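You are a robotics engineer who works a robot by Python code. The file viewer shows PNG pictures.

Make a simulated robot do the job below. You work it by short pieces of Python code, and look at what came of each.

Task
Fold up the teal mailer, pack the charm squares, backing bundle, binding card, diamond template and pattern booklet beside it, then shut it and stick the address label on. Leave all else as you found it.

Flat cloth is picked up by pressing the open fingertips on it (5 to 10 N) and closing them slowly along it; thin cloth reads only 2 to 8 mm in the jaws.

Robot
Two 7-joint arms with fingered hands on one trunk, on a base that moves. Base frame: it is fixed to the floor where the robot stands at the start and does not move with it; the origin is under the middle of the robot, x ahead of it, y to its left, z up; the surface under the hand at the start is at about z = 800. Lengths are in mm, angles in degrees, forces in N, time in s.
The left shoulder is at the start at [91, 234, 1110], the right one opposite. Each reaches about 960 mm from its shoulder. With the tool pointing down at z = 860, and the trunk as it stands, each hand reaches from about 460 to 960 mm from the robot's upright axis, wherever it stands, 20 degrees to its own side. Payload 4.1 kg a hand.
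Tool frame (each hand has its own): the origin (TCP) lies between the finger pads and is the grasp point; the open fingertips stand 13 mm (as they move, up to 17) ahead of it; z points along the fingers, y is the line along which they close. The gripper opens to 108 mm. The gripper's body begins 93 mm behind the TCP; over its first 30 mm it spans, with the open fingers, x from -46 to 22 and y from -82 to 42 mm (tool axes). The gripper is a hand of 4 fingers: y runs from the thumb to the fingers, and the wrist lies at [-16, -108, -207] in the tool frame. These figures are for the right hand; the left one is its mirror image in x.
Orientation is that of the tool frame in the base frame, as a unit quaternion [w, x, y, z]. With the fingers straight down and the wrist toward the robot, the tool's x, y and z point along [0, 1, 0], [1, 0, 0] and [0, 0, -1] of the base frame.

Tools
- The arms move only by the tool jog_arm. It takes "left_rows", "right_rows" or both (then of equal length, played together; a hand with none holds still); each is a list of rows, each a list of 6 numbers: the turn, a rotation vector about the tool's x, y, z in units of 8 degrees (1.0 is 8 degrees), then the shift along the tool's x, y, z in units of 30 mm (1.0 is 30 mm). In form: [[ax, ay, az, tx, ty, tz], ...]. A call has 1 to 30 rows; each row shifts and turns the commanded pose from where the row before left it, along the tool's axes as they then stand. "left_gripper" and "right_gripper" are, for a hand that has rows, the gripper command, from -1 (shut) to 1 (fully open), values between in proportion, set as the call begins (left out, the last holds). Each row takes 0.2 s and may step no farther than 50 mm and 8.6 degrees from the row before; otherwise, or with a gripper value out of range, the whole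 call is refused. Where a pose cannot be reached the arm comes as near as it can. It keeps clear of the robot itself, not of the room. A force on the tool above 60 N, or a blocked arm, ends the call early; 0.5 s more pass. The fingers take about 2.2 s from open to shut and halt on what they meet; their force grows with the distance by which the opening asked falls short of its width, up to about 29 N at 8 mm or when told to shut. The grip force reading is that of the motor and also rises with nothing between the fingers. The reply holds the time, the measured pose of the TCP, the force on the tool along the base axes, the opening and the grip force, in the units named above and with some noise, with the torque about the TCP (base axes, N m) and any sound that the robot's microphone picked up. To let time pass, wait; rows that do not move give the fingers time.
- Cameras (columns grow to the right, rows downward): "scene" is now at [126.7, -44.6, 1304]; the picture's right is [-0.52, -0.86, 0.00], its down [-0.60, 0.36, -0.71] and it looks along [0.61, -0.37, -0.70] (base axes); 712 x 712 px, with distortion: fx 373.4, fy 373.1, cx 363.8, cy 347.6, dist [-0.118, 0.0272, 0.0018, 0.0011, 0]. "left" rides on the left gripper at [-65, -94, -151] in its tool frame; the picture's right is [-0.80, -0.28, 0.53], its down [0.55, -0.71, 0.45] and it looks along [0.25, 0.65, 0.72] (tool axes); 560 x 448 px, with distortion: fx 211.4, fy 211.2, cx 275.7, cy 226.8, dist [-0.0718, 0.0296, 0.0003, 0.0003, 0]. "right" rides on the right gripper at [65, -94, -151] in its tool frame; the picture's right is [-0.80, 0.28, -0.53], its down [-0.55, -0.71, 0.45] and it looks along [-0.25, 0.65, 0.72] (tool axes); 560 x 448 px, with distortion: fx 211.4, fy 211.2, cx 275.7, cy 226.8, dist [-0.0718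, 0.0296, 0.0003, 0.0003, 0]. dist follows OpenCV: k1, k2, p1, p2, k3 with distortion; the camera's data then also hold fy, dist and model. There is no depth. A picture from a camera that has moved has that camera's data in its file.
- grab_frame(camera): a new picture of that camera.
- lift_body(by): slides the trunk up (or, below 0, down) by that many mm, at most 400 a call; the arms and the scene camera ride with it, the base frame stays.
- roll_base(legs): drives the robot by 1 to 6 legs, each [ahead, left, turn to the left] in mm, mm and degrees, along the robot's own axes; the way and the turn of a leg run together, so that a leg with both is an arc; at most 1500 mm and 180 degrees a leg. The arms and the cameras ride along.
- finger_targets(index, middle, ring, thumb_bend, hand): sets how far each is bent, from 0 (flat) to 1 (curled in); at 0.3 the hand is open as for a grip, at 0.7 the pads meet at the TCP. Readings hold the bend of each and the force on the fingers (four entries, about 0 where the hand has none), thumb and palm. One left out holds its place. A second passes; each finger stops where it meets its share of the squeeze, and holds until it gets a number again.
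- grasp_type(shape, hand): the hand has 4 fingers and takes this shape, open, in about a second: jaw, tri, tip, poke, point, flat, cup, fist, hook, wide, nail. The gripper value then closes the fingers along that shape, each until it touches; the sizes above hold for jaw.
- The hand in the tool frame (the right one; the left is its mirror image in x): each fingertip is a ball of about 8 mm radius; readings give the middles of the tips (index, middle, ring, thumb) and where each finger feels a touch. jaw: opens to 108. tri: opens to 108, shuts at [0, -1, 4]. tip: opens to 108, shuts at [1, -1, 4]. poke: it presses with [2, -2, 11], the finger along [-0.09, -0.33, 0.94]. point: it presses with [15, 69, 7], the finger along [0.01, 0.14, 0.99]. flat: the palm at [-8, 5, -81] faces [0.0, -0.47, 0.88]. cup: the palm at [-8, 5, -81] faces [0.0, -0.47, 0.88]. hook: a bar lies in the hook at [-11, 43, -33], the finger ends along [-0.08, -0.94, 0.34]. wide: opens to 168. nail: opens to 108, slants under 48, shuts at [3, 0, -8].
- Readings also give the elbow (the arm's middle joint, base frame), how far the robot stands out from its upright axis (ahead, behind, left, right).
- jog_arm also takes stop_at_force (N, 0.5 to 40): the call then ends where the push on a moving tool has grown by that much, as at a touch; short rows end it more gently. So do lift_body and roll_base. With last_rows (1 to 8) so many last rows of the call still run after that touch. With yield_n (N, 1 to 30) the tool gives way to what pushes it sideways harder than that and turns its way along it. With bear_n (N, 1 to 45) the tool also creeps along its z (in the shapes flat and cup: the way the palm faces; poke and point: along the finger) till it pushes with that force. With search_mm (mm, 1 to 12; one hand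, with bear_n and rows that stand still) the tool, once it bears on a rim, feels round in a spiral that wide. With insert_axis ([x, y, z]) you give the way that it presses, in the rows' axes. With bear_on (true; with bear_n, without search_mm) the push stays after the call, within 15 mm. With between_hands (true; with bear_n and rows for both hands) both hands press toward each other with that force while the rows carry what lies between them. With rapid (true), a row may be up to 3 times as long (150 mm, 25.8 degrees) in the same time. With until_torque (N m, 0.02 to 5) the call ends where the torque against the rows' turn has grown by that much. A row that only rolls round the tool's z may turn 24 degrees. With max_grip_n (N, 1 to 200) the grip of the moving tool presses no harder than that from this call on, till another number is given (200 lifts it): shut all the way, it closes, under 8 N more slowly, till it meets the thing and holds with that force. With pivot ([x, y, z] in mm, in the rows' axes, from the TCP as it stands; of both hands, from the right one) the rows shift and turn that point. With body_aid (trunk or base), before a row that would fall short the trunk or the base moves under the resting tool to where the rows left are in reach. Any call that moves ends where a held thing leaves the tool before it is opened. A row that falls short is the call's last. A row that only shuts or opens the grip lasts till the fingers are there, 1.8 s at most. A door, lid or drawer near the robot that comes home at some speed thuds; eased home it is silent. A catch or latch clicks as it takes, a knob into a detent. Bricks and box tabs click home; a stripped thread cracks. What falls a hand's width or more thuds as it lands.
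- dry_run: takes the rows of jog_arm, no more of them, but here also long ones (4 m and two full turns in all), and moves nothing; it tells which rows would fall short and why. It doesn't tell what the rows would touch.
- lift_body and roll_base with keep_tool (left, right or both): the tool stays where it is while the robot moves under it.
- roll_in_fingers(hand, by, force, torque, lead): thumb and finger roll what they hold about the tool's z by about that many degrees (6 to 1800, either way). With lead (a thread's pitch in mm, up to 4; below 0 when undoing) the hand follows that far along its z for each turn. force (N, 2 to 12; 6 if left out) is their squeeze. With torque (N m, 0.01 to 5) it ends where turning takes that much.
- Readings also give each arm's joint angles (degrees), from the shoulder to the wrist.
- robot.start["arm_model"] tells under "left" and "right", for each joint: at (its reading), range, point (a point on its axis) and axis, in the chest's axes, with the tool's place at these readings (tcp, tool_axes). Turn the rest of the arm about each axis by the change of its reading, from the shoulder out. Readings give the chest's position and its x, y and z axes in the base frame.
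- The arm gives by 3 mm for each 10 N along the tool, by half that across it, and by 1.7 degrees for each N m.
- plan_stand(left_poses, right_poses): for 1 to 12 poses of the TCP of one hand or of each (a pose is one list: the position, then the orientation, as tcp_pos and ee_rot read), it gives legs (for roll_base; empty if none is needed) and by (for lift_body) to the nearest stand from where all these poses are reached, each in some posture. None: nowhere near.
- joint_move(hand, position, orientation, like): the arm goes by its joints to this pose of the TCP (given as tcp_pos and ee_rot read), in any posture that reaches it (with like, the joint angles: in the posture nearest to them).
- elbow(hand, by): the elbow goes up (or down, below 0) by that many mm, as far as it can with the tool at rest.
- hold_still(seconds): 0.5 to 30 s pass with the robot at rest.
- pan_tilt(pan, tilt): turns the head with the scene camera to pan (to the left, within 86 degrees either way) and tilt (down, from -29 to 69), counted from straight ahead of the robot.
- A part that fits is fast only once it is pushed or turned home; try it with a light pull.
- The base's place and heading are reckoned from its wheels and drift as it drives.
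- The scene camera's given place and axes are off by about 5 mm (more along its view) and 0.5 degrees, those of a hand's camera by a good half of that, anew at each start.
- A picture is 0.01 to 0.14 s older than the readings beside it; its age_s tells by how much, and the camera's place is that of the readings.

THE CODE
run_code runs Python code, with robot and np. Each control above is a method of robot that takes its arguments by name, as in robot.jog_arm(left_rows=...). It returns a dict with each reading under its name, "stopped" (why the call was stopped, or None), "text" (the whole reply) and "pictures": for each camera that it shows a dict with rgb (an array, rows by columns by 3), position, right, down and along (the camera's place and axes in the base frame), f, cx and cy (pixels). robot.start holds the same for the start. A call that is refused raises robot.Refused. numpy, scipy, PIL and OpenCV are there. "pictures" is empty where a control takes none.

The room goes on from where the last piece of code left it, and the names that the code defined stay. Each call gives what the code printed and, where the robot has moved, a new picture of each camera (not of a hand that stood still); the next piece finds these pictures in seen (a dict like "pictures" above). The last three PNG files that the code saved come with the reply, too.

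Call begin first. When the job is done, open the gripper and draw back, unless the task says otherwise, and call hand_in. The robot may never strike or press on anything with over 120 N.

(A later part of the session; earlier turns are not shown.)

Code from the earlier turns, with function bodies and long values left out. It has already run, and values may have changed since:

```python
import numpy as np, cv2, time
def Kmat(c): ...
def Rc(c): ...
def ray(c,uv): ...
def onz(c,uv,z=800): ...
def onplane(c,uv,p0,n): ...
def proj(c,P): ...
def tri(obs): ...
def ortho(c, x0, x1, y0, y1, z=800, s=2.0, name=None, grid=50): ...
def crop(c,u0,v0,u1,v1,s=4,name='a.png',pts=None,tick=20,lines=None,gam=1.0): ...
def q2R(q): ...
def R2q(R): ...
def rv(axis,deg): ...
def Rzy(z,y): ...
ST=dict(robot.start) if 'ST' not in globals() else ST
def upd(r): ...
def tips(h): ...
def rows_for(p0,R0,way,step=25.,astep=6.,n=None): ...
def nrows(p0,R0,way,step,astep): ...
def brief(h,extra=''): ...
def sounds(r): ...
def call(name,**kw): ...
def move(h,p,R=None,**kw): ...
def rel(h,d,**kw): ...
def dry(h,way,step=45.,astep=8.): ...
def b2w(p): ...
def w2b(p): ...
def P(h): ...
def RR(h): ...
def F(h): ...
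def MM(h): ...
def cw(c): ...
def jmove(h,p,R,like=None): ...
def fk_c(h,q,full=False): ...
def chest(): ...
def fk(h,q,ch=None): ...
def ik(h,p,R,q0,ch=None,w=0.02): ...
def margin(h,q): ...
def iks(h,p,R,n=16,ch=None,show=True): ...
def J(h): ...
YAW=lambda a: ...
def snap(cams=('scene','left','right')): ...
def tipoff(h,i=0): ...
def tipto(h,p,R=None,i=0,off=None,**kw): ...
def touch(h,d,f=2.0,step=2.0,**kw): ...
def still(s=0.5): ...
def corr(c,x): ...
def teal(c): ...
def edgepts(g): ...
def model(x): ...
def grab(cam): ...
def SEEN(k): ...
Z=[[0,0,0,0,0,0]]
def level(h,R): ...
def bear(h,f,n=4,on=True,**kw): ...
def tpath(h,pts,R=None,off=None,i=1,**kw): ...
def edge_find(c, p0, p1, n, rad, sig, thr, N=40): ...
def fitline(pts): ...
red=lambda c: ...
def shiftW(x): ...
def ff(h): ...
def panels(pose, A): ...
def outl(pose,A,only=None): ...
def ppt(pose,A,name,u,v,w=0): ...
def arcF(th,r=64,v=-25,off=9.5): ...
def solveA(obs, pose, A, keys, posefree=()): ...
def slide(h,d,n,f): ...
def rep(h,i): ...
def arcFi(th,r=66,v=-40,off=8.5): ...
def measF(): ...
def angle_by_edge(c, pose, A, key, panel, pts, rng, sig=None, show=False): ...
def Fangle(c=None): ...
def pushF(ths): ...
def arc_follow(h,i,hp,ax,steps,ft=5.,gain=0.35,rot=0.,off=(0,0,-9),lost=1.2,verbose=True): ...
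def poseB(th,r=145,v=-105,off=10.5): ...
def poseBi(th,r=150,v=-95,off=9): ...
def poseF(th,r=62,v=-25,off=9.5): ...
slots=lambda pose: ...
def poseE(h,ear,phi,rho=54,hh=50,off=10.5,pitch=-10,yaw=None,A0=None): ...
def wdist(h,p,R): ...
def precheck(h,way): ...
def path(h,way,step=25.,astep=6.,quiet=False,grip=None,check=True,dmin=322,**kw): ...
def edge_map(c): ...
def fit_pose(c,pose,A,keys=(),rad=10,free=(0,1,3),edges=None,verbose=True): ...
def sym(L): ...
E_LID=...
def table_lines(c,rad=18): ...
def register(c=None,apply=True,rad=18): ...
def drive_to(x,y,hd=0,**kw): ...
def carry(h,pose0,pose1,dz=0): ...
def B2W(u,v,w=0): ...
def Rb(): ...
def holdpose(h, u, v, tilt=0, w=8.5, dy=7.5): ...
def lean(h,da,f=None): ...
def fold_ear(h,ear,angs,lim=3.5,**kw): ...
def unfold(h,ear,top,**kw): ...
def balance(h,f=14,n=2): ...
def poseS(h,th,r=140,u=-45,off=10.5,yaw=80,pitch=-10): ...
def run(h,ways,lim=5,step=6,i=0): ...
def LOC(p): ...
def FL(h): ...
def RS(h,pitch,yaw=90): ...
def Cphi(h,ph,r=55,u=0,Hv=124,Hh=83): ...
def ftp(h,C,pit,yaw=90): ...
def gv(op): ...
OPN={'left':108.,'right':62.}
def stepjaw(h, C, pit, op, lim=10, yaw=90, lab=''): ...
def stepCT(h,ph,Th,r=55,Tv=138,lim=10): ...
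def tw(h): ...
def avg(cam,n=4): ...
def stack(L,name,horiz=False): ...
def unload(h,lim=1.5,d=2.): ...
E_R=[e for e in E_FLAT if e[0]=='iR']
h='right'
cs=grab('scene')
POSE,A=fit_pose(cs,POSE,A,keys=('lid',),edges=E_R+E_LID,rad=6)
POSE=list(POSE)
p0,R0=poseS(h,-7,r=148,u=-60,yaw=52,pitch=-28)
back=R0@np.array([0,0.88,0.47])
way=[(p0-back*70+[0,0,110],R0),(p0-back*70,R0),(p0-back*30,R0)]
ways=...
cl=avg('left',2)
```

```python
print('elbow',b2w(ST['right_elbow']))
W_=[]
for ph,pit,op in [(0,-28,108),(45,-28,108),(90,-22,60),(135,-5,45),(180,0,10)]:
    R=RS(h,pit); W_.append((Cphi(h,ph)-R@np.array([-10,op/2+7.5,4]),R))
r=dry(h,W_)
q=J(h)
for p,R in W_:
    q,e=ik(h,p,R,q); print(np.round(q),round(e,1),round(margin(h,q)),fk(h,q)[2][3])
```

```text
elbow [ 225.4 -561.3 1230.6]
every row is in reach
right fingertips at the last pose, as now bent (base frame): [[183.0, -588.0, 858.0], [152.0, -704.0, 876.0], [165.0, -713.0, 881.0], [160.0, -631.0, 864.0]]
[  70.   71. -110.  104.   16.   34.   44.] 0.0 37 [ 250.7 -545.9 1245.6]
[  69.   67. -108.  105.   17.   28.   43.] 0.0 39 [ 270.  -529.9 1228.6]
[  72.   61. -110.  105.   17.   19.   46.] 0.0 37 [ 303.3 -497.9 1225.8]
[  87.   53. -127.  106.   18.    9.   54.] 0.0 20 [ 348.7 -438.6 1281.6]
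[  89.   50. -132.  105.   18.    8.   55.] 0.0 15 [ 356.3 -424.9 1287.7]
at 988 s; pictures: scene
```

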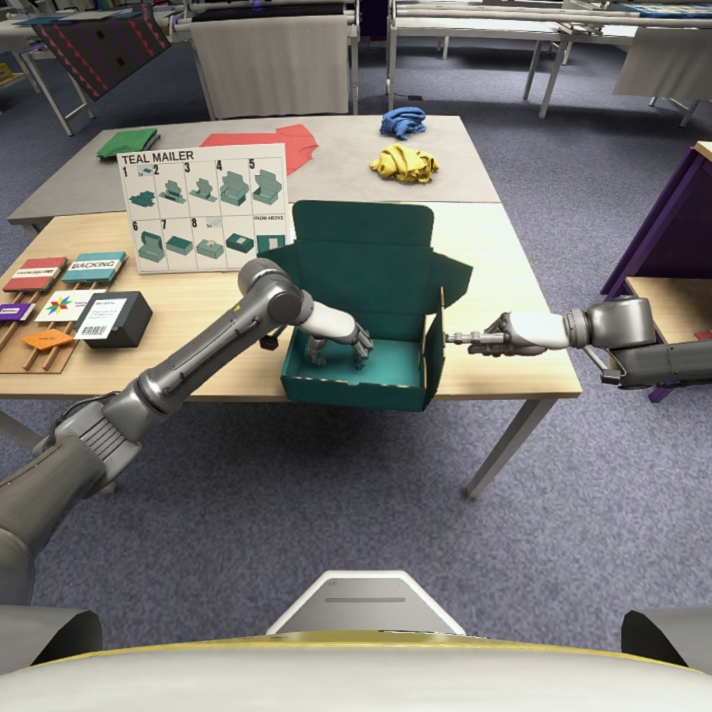

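```python
call('finger_targets',hand=h,index=0.15); still(0.7)
call('grasp_type',shape='jaw',hand=h); still(1.5); OPN[h]=108.; print(LOC(tips(h)),ff(h))
UU=12
ways=[('up',ftp(h,B2W(5,-160,135),-28,89)),('90',ftp(h,B2W(UU,-140,140),-28,90))]+[(ph,ftp(h,Cphi(h,ph,57,UU),-28)) for ph in (0,15,30,45,60)]
ok=run(h,ways,lim=8,i=1)
if ok:
    call('jog_arm',right_rows=Z,max_grip_n=10)
    for ph,op,pit in [(68,100,-28),(75,90,-27),(80,80,-26),(85,72,-25),(90,66,-24)]:
        if not stepjaw(h,Cphi(h,ph,55,UU),pit,op,lab=ph): break
cl=avg('left',2); crop(cl,160,20,360,220,5,'b.png',gam=0.7)
```

```text
[[ -20.2 -175.9  101.9]
 [  -1.7 -174.2  102.9]
 [  14.  -177.   106. ]
 [ -12.4 -283.7   46.5]] [0.1 0.6 0.  0.  0.1 0. ]
up [ 489.6 -154.   936.5] [-1.   0.1 -0.8] [0.1 0.5 0.  0.1 0.  0. ] [ 4.1  0.5  0.   0.  10.2  0. ]
90 [ 499.7 -136.3  940.7] [-0.1 -0.9  0.8] [0.1 0.7 0.  0.  0.  0. ] [3.2 0.3 0.  0.1 9.2 0. ]
0 [ 499.1 -128.4  942.6] [-0.5 -1.2 -0.1] [0.7 0.  0.  0.  0.  0. ] [3.2 0.3 0.  0.1 9.3 0. ]
15 [ 502.2 -116.4  944.6] [ 0.6 -1.4  0.6] [1.  0.1 0.  0.  0.  0.1] [ 4.1  0.1  0.   0.  10.5  0. ]
30 [504.6 -99.9 938. ] [ 0.6 -1.6  1.9] [0.1 2.7 0.  0.  0.  0. ] [4.4 0.5 0.  0.1 9.9 0. ]
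45 [503.8 -87.6 932.5] [ 0.1 -2.3  1. ] [0.  2.6 0.  0.1 0.  0. ] [3.4 0.3 0.1 0.  9.9 0. ]
60 [505.1 -74.9 921.3] [-1.8 -1.3  1.2] [0.  2.3 0.  0.  0.  0.1] [ 4.   0.1  0.1  0.1 10.3  0. ]
68 w=98.7 [ 14.7 -75.1 111.9] [   8.9 -163.9   63.7] [ 1.2 -0.7  2.2] [1.3 1.1 0.1 0.  0.1 0. ] [-10.7  57.9   5.3] [ -4.8 -43.1   6.2]
75 w=85.5 [ 10.6 -76.2 106.3] [   4.6 -158.1   64.2] [0.4 0.7 2.1] [1.3 1.  0.1 0.  0.1 0.1] [-10.1  52.2   4.2] [ -4.  -39.9   4.6]
80 w=79.2 [ 10.6 -71.6 102.8] [   5.4 -155.8   64.1] [ 1.2 -0.7  2.1] [0.  1.9 0.  0.  0.1 0. ] [-10.4  46.5   4.9] [ -5.3 -46.2   3.1]
85 w=62.3 [ 12.8 -69.7  98.1] [   6.3 -139.4   68.2] [0.  0.6 2.1] [1.1 1.2 0.  0.  0.  0.1] [-9.1 43.4  4.4] [ -2.6 -32.4   2.3]
90 w=65.8 [ 12.7 -68.4  93.4] [   6.4 -142.7   60.9] [ 0.8 -0.1  2.1] [0.  1.8 0.  0.1 0.  0. ] [-10.2  40.2   4.2] [ -3.9 -40.9   3.4]
at 1005 s; pictures: scene, right, b.png
```

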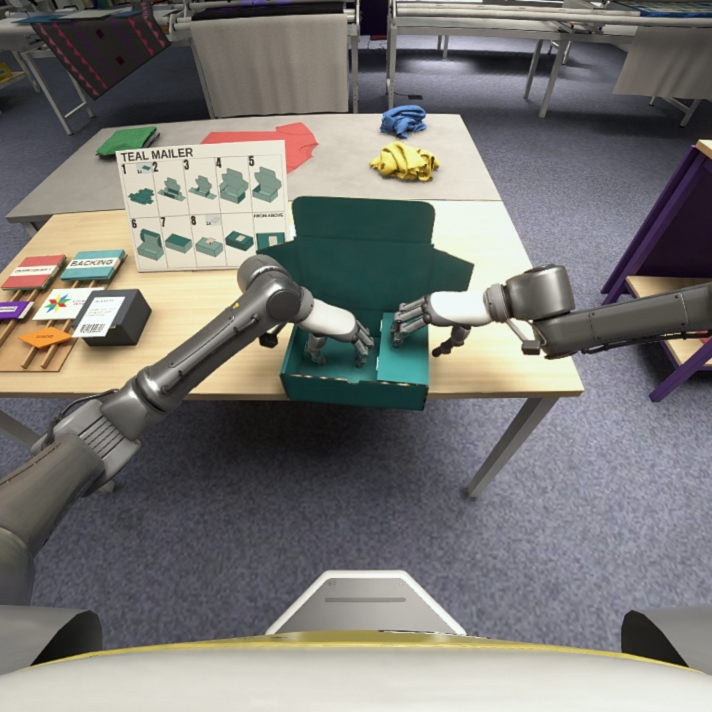

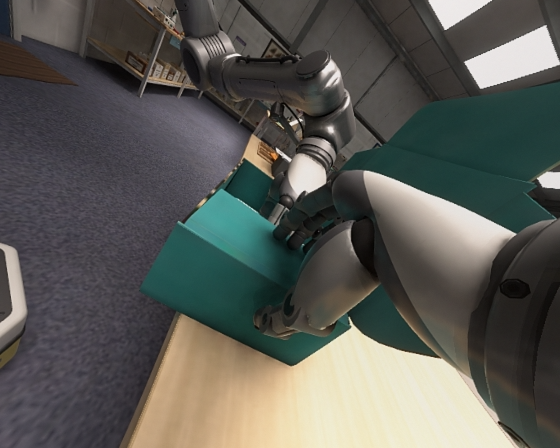

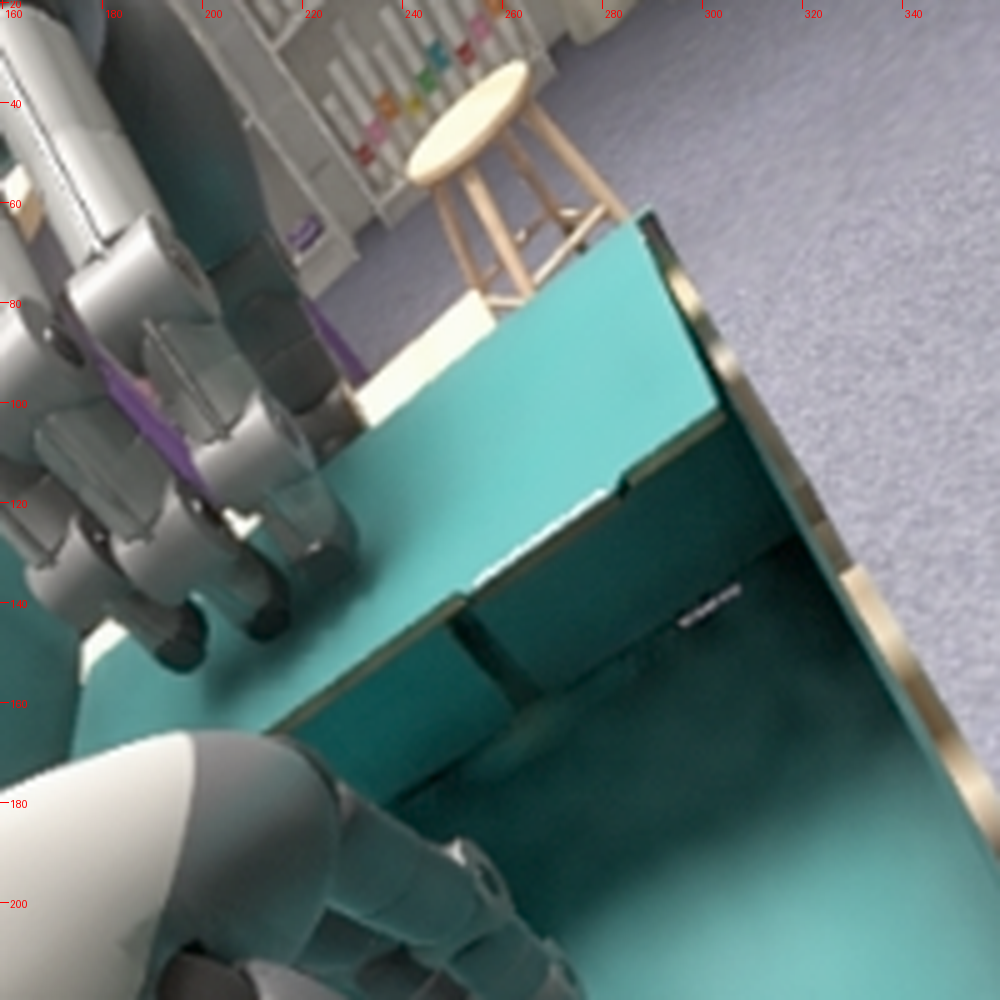

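```python
_C=Cphi
def Cphi(h,ph,r=55,u=None,Hv=124,Hh=83): return _C(h,ph,r,UU if u is None else u,Hv,Hh)
UU=14
ok=True
for ph,Th in [(97,60),(105,57),(115,52),(125,48),(135,44)]:
    ok=stepCT(h,ph,Th,Tv=138.5)
    if not ok: break
UU=18
if ok:
  for ph,Th in [(145,40),(153,37),(161,34),(168,32)]:
    if not stepCT(h,ph,Th,r=54,Tv=139.5): break
brief(h); print(tw(h))
cl=avg('left',2); crop(cl,160,20,360,220,5,'b.png',gam=0.7)
```

```text
97 op 60 w=56.7 [ 13.8 -70.8  86.3] [   7.5 -140.    61.9] [-1.2 -0.1  1.8] [0.  1.6 0.  0.  0.1 0. ] [-8.6 37.2  4.7] [ -2.1 -36.2   3.2]
105 op 60 w=60.3 [ 13.8 -67.2  79.1] [   7.8 -140.5   57.3] [-1.1  0.4  2.8] [0.1 1.5 0.1 0.  0.  0.1] [-9.8 37.9  3.8] [ -4.  -38.5   3.5]
115 op 55 w=55.0 [ 14.  -67.6  67.3] [   7.6 -136.6   52.8] [0.8 1.1 0.4] [0.3 1.5 0.  0.1 0.  0. ] [-9.7 35.5  6.1] [ -3.4 -34.9   3.6]
125 op 51 w=52.1 [ 14.8 -74.   60. ] [   8.  -141.6   48.5] [-0.7  1.1  1.9] [0.9 1.5 0.  0.1 0.1 0. ] [-10.2  34.5   3.3] [ -3.3 -34.    2.7]
135 op 45 w=44.8 [ 13.6 -75.9  53.6] [   6.  -135.2   47.5] [-0.3  0.1  4. ] [1.9 0.6 0.4 0.1 2.5 0. ] [-9.5 31.9  3.8] [ -1.8 -27.7   3.1]
145 op 39 w=36.9 [ 16.  -86.3  45.9] [   8.7 -134.9   44.6] [-3.1 -0.7  1.8] [2.  0.7 0.3 0.1 3.4 0. ] [-8.1 25.9  4. ] [ -1.3 -22.7   1.4]
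153 op 33 w=30.4 [ 16.9 -91.8  40.4] [   9.8 -134.5   40. ] [-1.2 -0.   3.6] [2.2 0.4 0.  0.  2.6 0.1] [-8.6 23.1  3.4] [ -1.3 -19.5   1.4]
161 op 27 w=29.7 [ 18.6 -96.2  36.5] [   8.9 -134.1   37.1] [-1.4  1.   0.6] [3.  0.9 0.8 0.1 4.1 0. ] [-10.   20.8   2.7] [ -0.3 -17.1   1. ]
168 op 21 w=25.9 [ 18.2 -98.2  35.3] [  10.1 -135.4   36.7] [0.3 6.6 6.7] [7.3 3.3 1.4 0.1 4.5 0. ] [-8.3 21.   3.5] [ -0.2 -16.1   1.9]
R t=1013.0 p=[ 500.2 -114.7  840.7] F=[1.  6.5 6.7] w=25.9 ff=[7.3 3.3 1.4 0.1 4.5 0. ] J=[  91   50 -133  102   17   11   58] 
[[9.2, 16.1, 5.6], [-7.9, 16.2, 4.9], [-27.8, 15.1, 2.1], [-0.2, -9.7, 2.3]]
at 1013 s; pictures: scene, right, b.png
```

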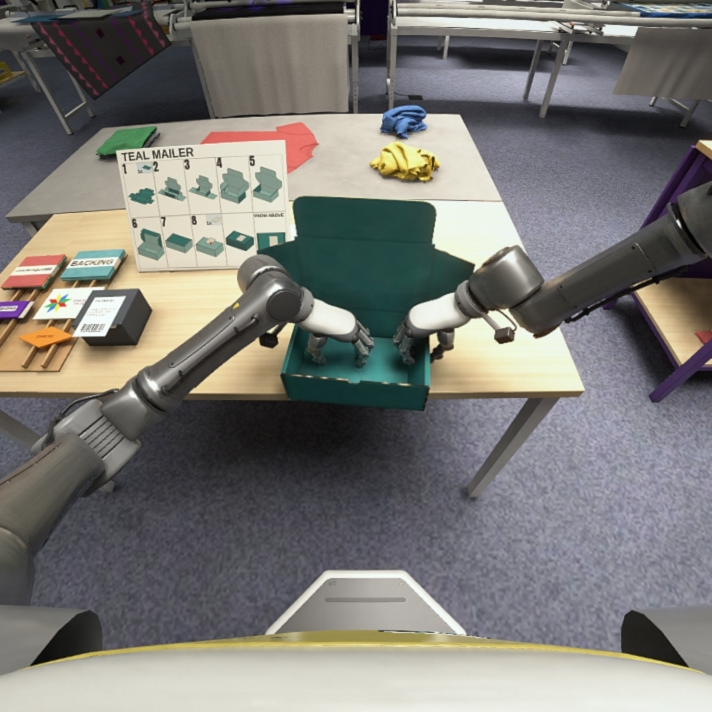

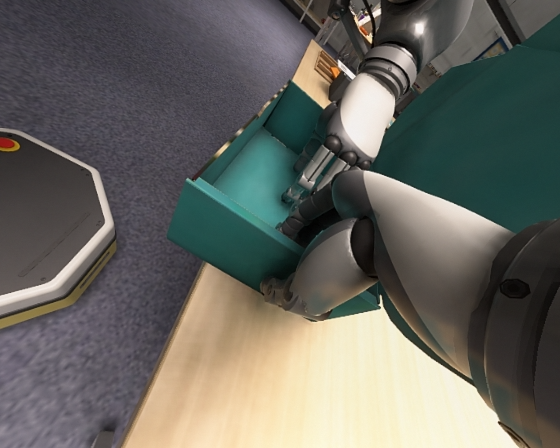

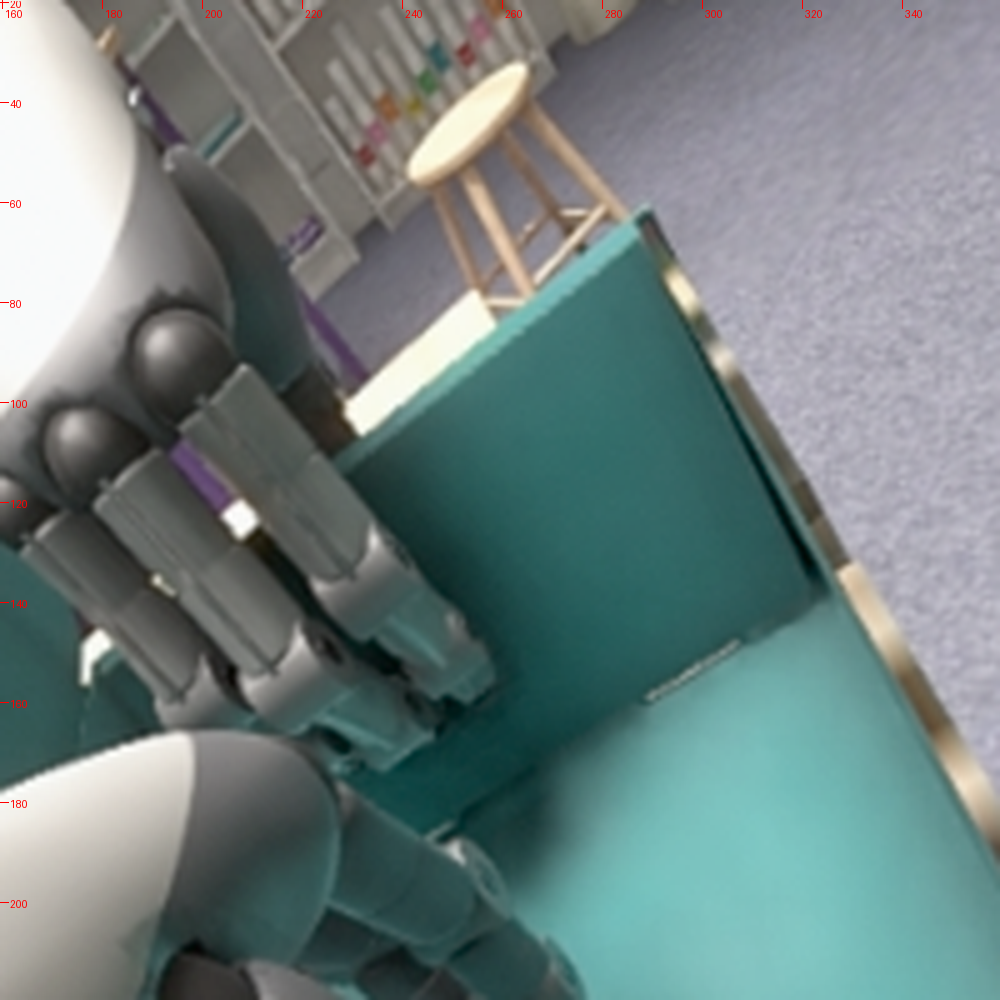

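```python
rel(h,[0,0,2.5],step=1.5); print(tw(h))
for k in range(7):
    fv=FL(h)[1]   # +: pushed inward
    dv=np.clip(0.25*fv-0.8,-2,2)
    rows=rows_for(P(h),RR(h),[(P(h)+Rb()@[0,dv,0.3*np.clip(F(h)[2],-3,3)],None)],n=[2])
    r=call('jog_arm',right_rows=rows+Z*2,right_gripper=-1,max_grip_n=[14,18,22,26,30,30,30][k]); t=LOC(tips(h))
    print(k,'w',ST['right_gripper_width'],t[1],t[3],FL(h),ff(h),tw(h))
    if 'click' in r['text']: break
cl=avg('left',2); crop(cl,220,40,360,200,6,'b.png',gam=0.7)
```

```text
R t=1013.9 p=[ 498.9 -116.5  841.2] F=[1.6 6.1 3.9] w=24.8 ff=[6.1 3.  1.7 0.  3.7 0.1] J=[  91   50 -133  102   17   11   58] err=[-1.3 -1.7 -2. ] 0.0deg
[[9.1, 14.9, 6.2], [-8.2, 15.1, 5.3], [-28.4, 14.5, 2.4], [0.2, -8.8, 1.6]]
0 w 25.3 [  17.8 -100.6   36.4] [   9.2 -135.2   37.4] [1.7 5.6 1.9] [7.2 3.6 2.  0.1 7.3 0. ] [[8.2, 15.5, 5.1], [-9.0, 15.4, 5.0], [-26.9, 14.6, 2.3], [0.5, -9.5, 1.7]]
1 w 24.6 [  17.9 -100.3   36.5] [   9.3 -134.9   37.5] [ 0.5  5.1 -0.2] [ 9.6  4.6  1.5  0.1 11.2  0.1] [[10.2, 13.9, 4.4], [-10.2, 13.7, 4.6], [-27.2, 12.5, 1.3], [0.4, -10.1, 1.9]]
2 w 23.1 [  17.3 -101.4   36.4] [   9.1 -134.9   37.5] [ 1.1  4.6 -0.4] [10.4  6.3  1.4  0.1 13.9  0. ] [[8.8, 13.4, 5.2], [-8.6, 13.4, 4.7], [-26.8, 13.6, 0.2], [1.0, -9.6, 1.6]]
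3 w 20.5 [  18.6 -105.    36.1] [   8.6 -135.5   37.8] [2.6 0.6 0.7] [12.4  6.1  1.7  0.  19.6  0. ] [[9.8, 11.4, 4.1], [-7.6, 10.6, 3.2], [-27.0, 8.9, 1.3], [-0.1, -8.9, 0.7]]
4 w 15.3 [  18.2 -108.1   36.1] [   7.5 -134.3   37.2] [ 2.1 -1.8 -0.9] [12.2  5.8  1.   0.  20.8  0.1] [[8.7, 8.1, 4.1], [-10.6, 7.9, 3.3], [-26.9, 8.0, -0.6], [0.3, -6.9, 0.7]]
5 w 11.2 [  19.6 -113.8   36.3] [   8.7 -132.9   37.3] [ 1.9 -1.5 -0.2] [14.3  6.1  1.4  0.  23.5  0. ] [[10.4, 4.6, 3.4], [-10.0, 5.5, 2.2], [-27.4, 5.3, -0.5], [1.6, -5.1, 0.2]]
6 w 10.6 [  19.1 -112.7   37.1] [   7.9 -132.2   38.5] [-1.9  0.5  0. ] [11.3  6.8  4.4  0.  22.4  0. ] [[8.8, 4.5, 3.2], [-9.4, 5.4, 2.1], [-26.3, 5.3, -0.2], [1.0, -4.2, 1.1]]
at 1024 s; pictures: scene, right, b.png
```

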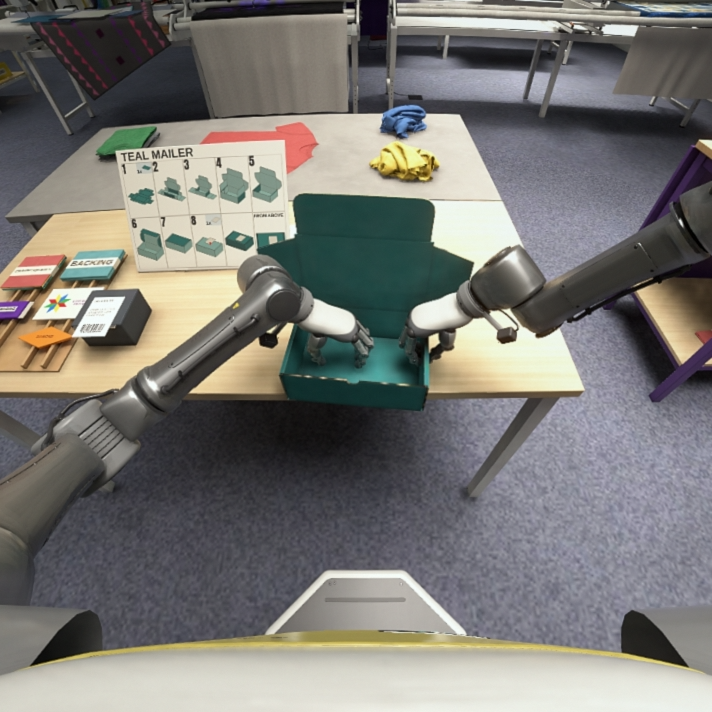

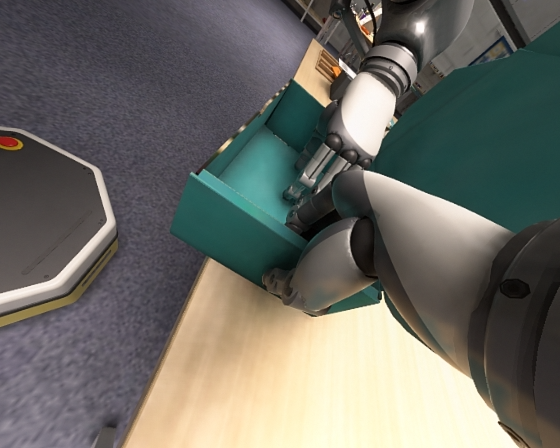

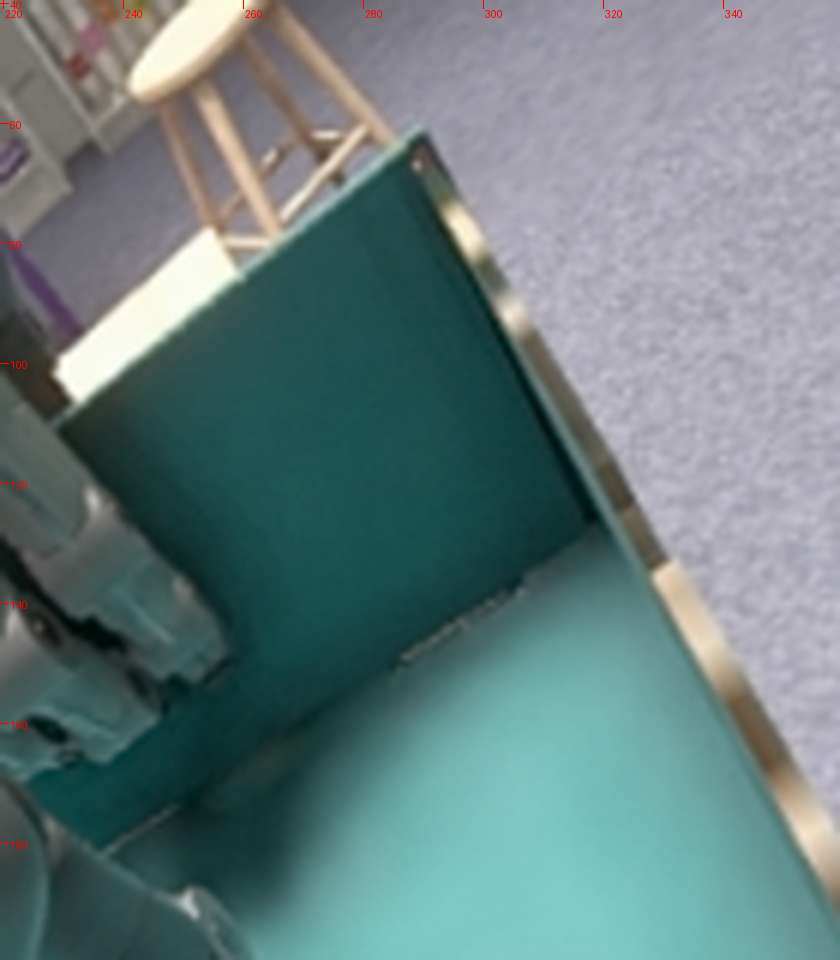

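```python
def lift_off(h,dz=12):
    r=rel(h,[0,0,dz],step=3,check=False)
    if r['stopped']: rel(h,[0,0,dz],step=3,check=False)
lift_off('left'); rel('left',[-5,0,115],step=20)
call('grasp_type',shape='poke',hand='left')
T1=[532,5,802,-3]
p,R=carry('right',POSE,T1); path('right',[(p,R)],step=3,astep=1.2,stop_at_force=10); still(0.5)
cs=grab('scene'); A.update(oR=90,sR=70,iR=110)
E_BOX=sym([('F',(-84,0),(-84,120),(1,0))])
POSE,A=fit_pose(cs,T1,A,keys=('lid',),edges=E_LID+E_BOX,rad=10); POSE=list(POSE)
crop(cs,220,170,560,440,3,'a.png',lines=outl(POSE,A)); print(LOC(P('right')),LOC(tips('right')))
```

```text
L t=1025.1 p=[510.4  48.8 821.1] F=[ 1.3 -0.1 -0.2] w=62.8 ff=[0.  0.  0.  0.  0.1 0. ] J=[ 36  28 -40 103  65 -75 -31] err=[-0.3  2.1 -6.2] 0.0deg
L t=1026.8 p=[506.1  47.6 936. ] F=[-0.1 -0.3 -0.2] w=62.8 ff=[0. 0. 0. 0. 0. 0.] J=[ 43  32 -35 113  72 -84 -20] err=[ 0.7 -1.3 -0.1] 0.0deg
R t=1032.0 p=[ 535.7 -119.4  839.6] F=[ 0.8  0.5 -0.3] w=9.2 ff=[13.6  6.4  4.4  0.1 24.1  0. ] J=[  93   46 -136   93   18   20   58] err=[-1.  -0.6 -1.4] 0.4deg
fit [535.9   4.5 802.   -4.8] {'lid': -1.6} 59 / 98 med 0.13
[  10.3 -123.5   37.5] [[  -0.  -113.5   34.6]
 [  17.9 -112.9   34. ]
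 [  37.4 -112.8   36.9]
 [   9.9 -133.4   35.9]]
at 1033 s; pictures: scene, right, left, a.png
```

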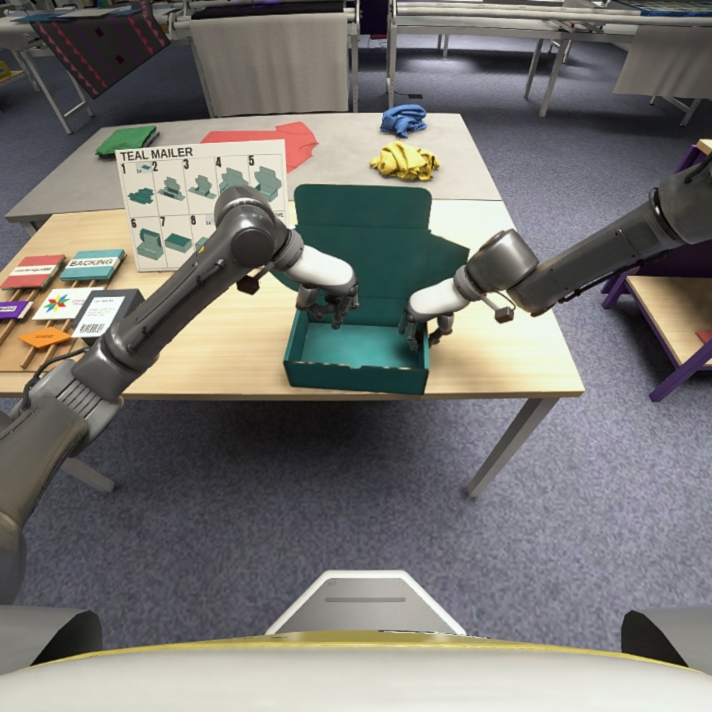

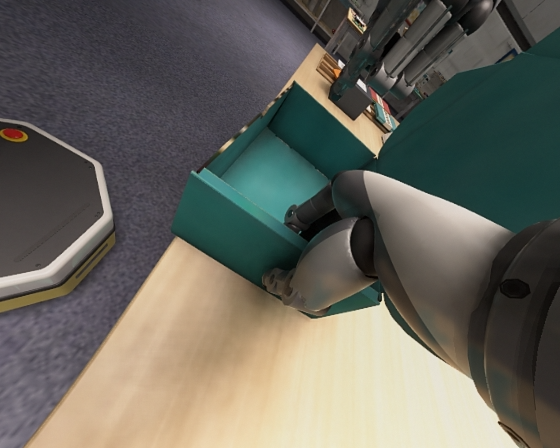

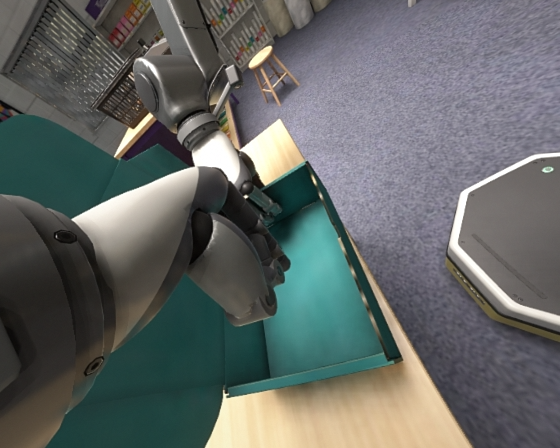

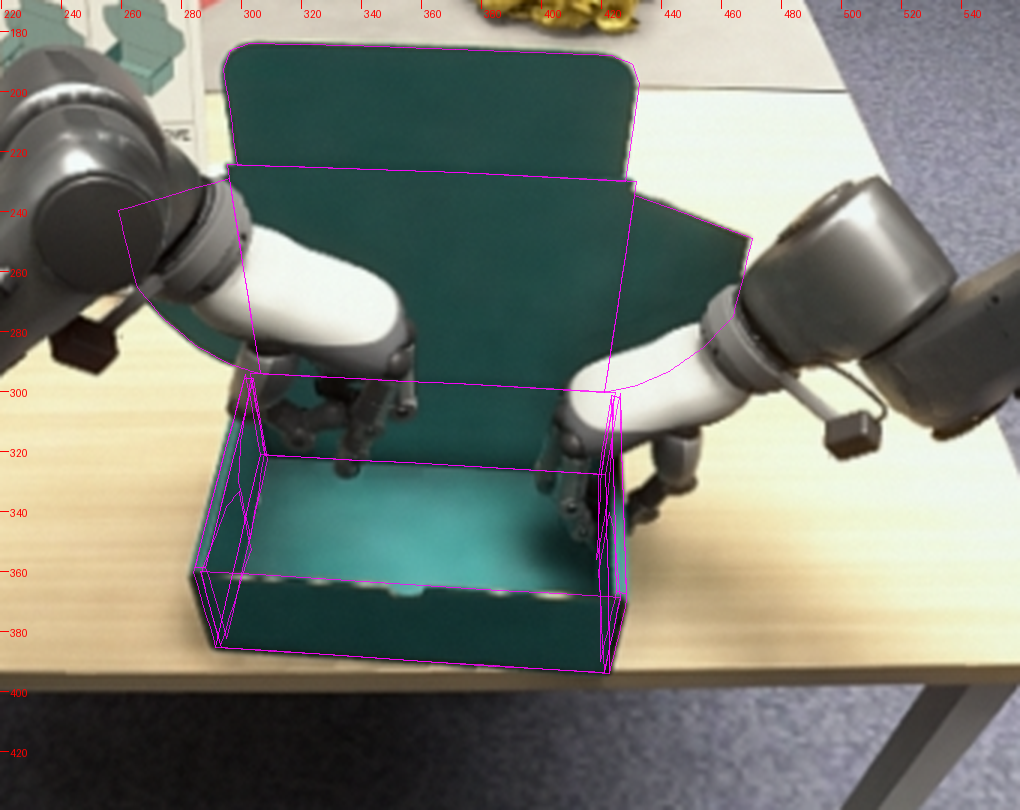

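```python
Rp=Rb()@YAW(-20)@rv([1,0,0],-22); pp=B2W(-48,-120,110)-Rp@np.array([-2,-2,11.])
path('left',[(pp+[-30,60,35],Rp),(pp+[-6,0,0],Rp)],step=15,astep=4,stop_at_force=6); still(0.5)
cl=avg('left'); cr=avg('right'); X=B2W(-80,-122,87)
ul=proj(cl,X).astype(int); ur=proj(cr,X).astype(int); print(ul,ur)
crop(cl,ul[0]-22,ul[1]-22,ul[0]+22,ul[1]+22,20,'b.png',tick=5,gam=0.6,pts=[X])
crop(cr,ur[0]-22,ur[1]-22,ur[0]+22,ur[1]+22,20,'c.png',tick=5,gam=0.6,pts=[X])
```

```text
L t=1040.6 p=[ 469.4 -110.5  922.8] F=[ 0.5 -0.5  0.2] w=0.0 ff=[0.  0.1 0.  0.  0.1 0. ] J=[ 34  13 -64 117 -12 -81  56] err=[-1.4 -2.3 -0.1] 0.4deg
[312 297] [205 165]
at 1041 s; pictures: scene, left, b.png, c.png
```

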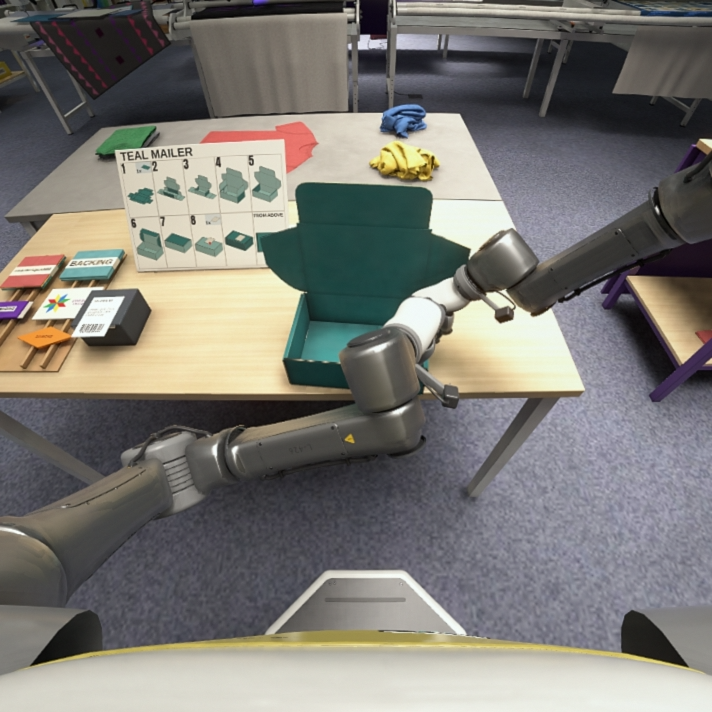

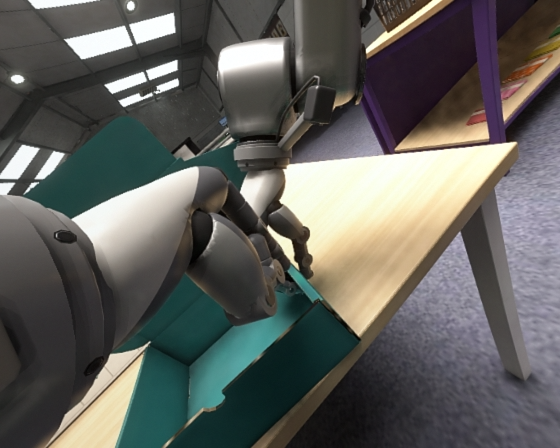

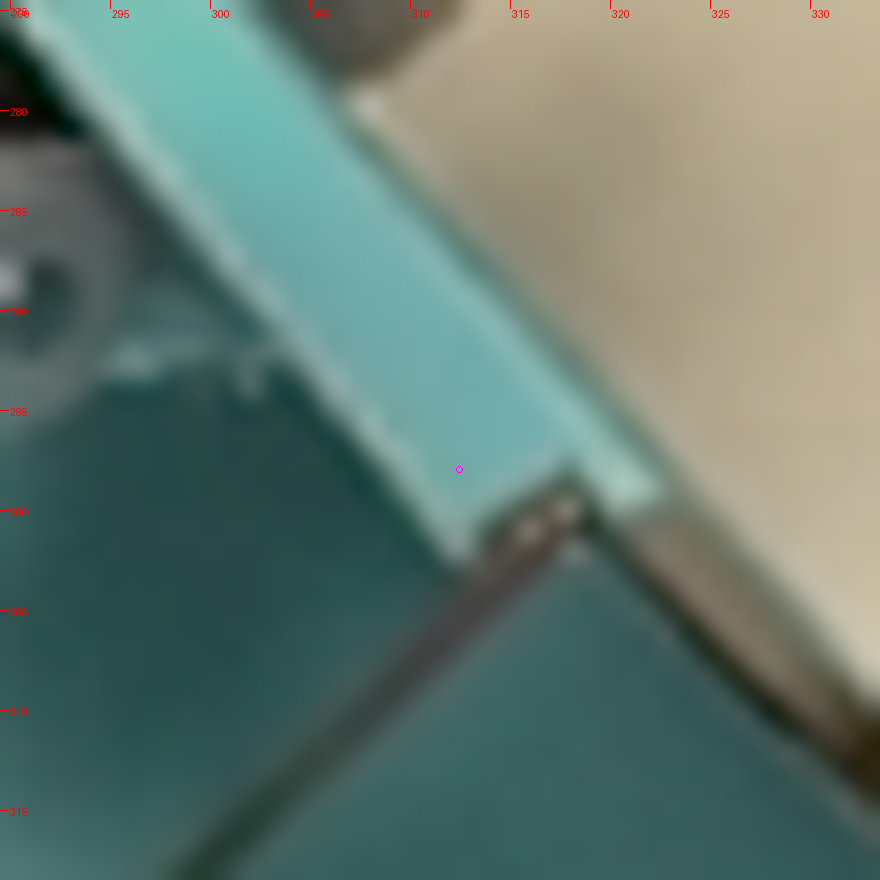

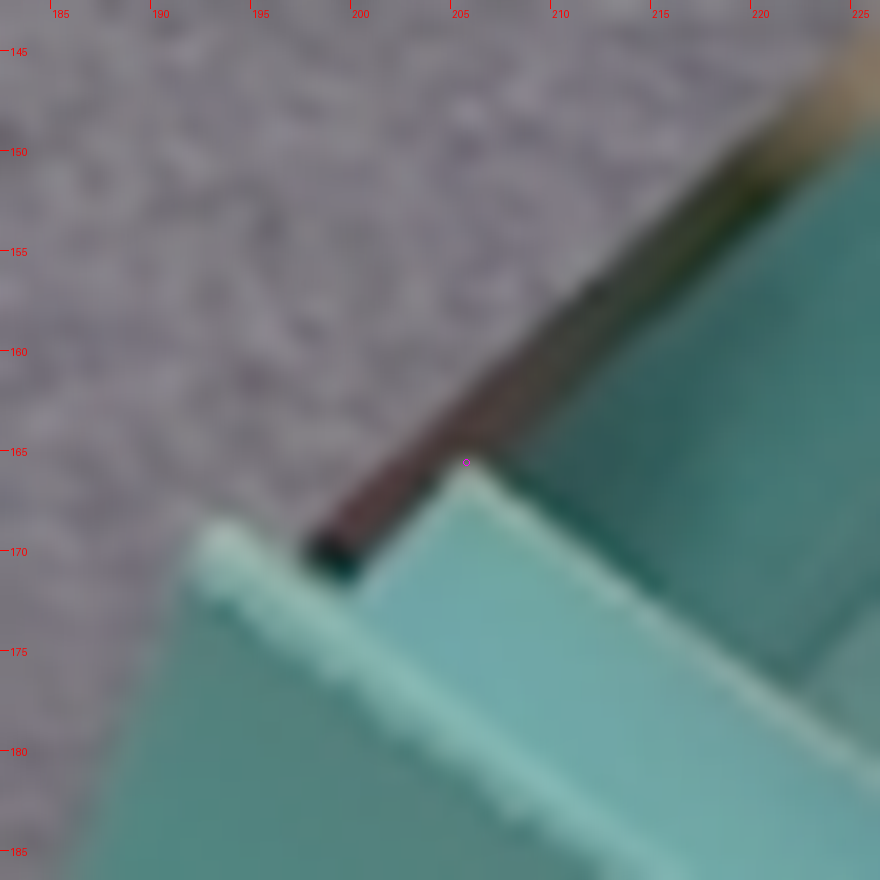

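```python
x,e=tri([(cl,(312.3,302)),(cr,(205.8,165.5))]); print(LOC(x),e); vi=LOC(x)[1]
r=call('jog_arm',right_rows=Z*6,right_gripper=gv(9)); brief('right'); print(tw('right'))
tipto('left',B2W(-48,vi-1.5,101),Rp,step=5,stop_at_force=5)
r=touch('left',[0,0,-14],f=3,step=1); print(LOC(tips('left'))[0],tw('left'))
for f in (12,24):
    r=bear('left',f,n=6); print(LOC(tips('left'))[0],tw('left')[0],FL('left'),ff('right'))
    if 'click' in r['text']: break
cl=avg('left'); ul=proj(cl,x).astype(int); crop(cl,ul[0]-22,ul[1]-22,ul[0]+22,ul[1]+22,20,'b.png',tick=5,gam=0.6,pts=[x])
```

```text
[ -80.8 -119.4   84.5] [0.0, 0.0]
   >> heard: click, click
R t=1042.8 p=[ 535.3 -119.7  840.5] F=[ 1.1 -0.6 -0.5] w=11.5 ff=[4.7 1.2 1.1 0.  7.3 0.1] J=[  93   46 -136   93   18   20   58] 
[[9.2, 5.5, 3.7], [-8.1, 5.0, 2.5], [-28.4, 4.6, -0.2], [0.6, -3.4, 2.5]]
L t=1044.1 p=[ 477.7 -109.7  906.2] F=[-0.1 -0.  -0.3] w=0.0 ff=[0.1 0.1 0.  0.1 0.  0. ] J=[ 33  13 -64 114 -13 -77  57] err=[0.5 0.1 0.7] 0.2deg
   STOP: stopped in row 13 (left hand): the force on the tool changed by as much as was asked; the commanded pose now lies on the row's line, as far along as the tool got
L t=1047.2 p=[ 476.8 -108.5  897.9] F=[0.3 0.4 1.5] w=0.0 ff=[1.3 0.  0.  0.  0.  0. ] J=[ 32  13 -65 113 -14 -76  57] err=[-0.9  1.2  5.7] 0.0deg
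[ -48.2 -120.5   93.6] [[-2.1, -2.2, 9.1], None, None, None]
L t=1048.9 p=[ 476.8 -108.1  897.4] F=[-0.3  1.4 11.8] w=0.0 ff=[12.   0.   0.   0.   0.   0.1] J=[ 32  13 -65 113 -14 -76  57] 
[ -47.7 -120.6   90.9] [-1.3, 3.6, 11.1] [-0.4  1.4 11.8] [0.9 0.2 0.  0.1 1.1 0. ]
L t=1050.6 p=[ 477.7 -108.3  895.1] F=[-0.7  0.7 24.4] w=0.0 ff=[24.5  0.   0.   0.   0.1  0. ] J=[ 32  13 -65 113 -14 -74  57] 
[ -47.  -119.6   88.8] [-1.7, 4.9, 12.5] [-0.7  0.6 24.4] [0.8 0.3 0.  0.  0.9 0. ]
at 1051 s; pictures: scene, left, b.png
```

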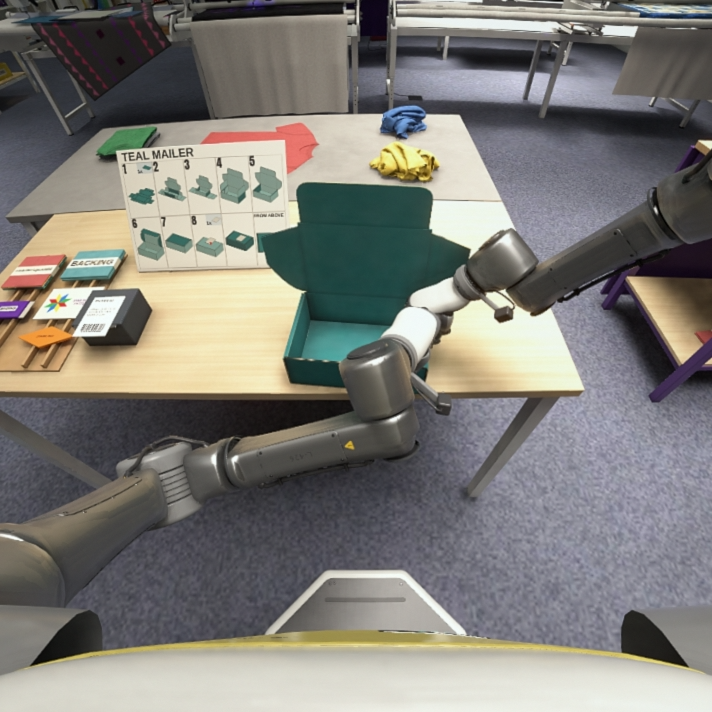

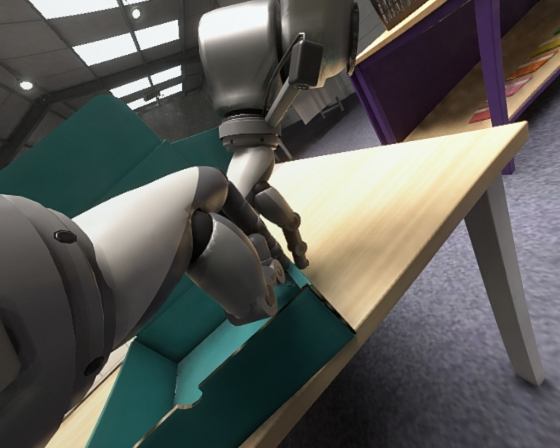

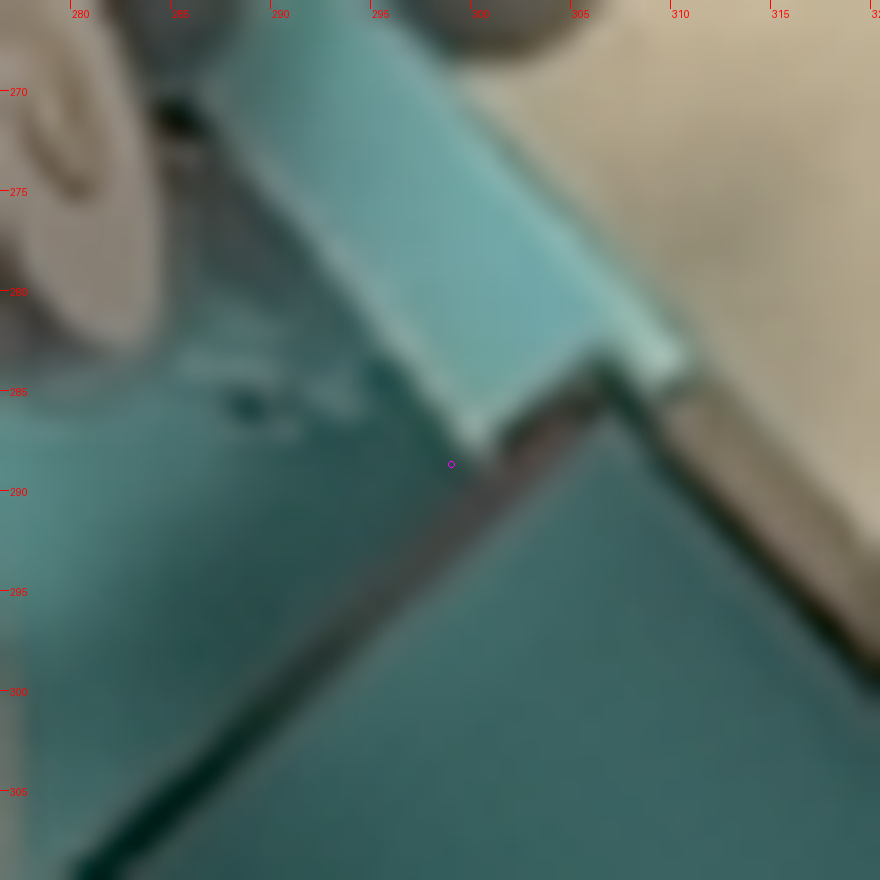

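```python
unload('left'); rel('left',[0,0,25],step=8)
path('left',[(P('left')+[-20,170,30],Rb()@YAW(-45)@rv([1,0,0],-15))],step=20)
call('jog_arm',right_rows=Z*6,right_gripper=gv(36)); brief('right')
cl=avg('left'); crop(cl,220,140,420,320,5,'b.png',gam=0.7)
rel('right',[0,0,60],step=12,stop_at_force=5)
path('right',[(P('right')+[-40,-50,50],Rb()@YAW(65)@rv([1,0,0],-10))],step=15)
path('left',[(np.array([430,330,1000.]),YAW(-40)@rv([1,0,0],-10))],step=22)
A.update(oR=90,sR=90,iR=90,eFL=90,eFR=90,eBL=90,eBR=90)
cs=grab('scene'); POSE,A=fit_pose(cs,POSE,A,keys=('lid',),edges=E_LID+E_BOX,rad=6); POSE=list(POSE)
crop(cs,220,170,560,440,3,'a.png')
```

```text
L t=1054.8 p=[ 478.3 -108.   897.4] F=[-0.7  0.2  0.9] w=0.0 ff=[0.9 0.  0.  0.  0.  0. ] J=[ 32  13 -64 113 -13 -76  56] 
L t=1056.0 p=[ 478.  -107.9  921.7] F=[-0.1  0.7  0.1] w=0.0 ff=[0.1 0.  0.1 0.1 0.  0.1] J=[ 34  12 -63 116 -12 -79  55] err=[-0.4  0.1 -0.7] 0.0deg
L t=1058.9 p=[458.3  61.7 950.9] F=[-0.5  0.6 -0.2] w=0.0 ff=[0.1 0.1 0.1 0.1 0.  0.1] J=[ 34  49 -51 136  33 -59  34] err=[ 0.3 -0.4 -0.8] 0.4deg
R t=1061.5 p=[ 535.1 -119.7  840.1] F=[ 0.5  0.1 -0.5] w=34.5 ff=[0.1 0.  0.1 0.1 0.  0. ] J=[  93   46 -136   93   18   20   58] 
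R t=1064.3 p=[ 535.8 -120.   901.8] F=[-1.1 -0.6  0.4] w=34.5 ff=[0.1 0.  0.  0.  0.  0. ] J=[ 101   48 -139   98   17   23   62] err=[ 0.6 -0.3  1.7] 0.0deg
R t=1066.1 p=[ 495.4 -169.4  949.8] F=[-0.2 -0.1 -0.3] w=34.5 ff=[0.1 0.1 0.  0.  0.  0. ] J=[  88   73 -119  121   18   -4   64] err=[-0.3  0.7 -2. ] 0.3deg
L t=1069.2 p=[427.8 329.4 999.7] F=[-0.7 -0.6  0.2] w=0.0 ff=[0.  0.  0.  0.  0.  0.1] J=[ 13  98 -32 138  62 -26  24] err=[-2.2 -0.6 -0.3] 0.3deg
fit [539.4   4.7 802.   -6.2] {'lid': -1.5} 70 / 98 med 0.13
at 1069 s; pictures: scene, right, left, b.png, a.png
```

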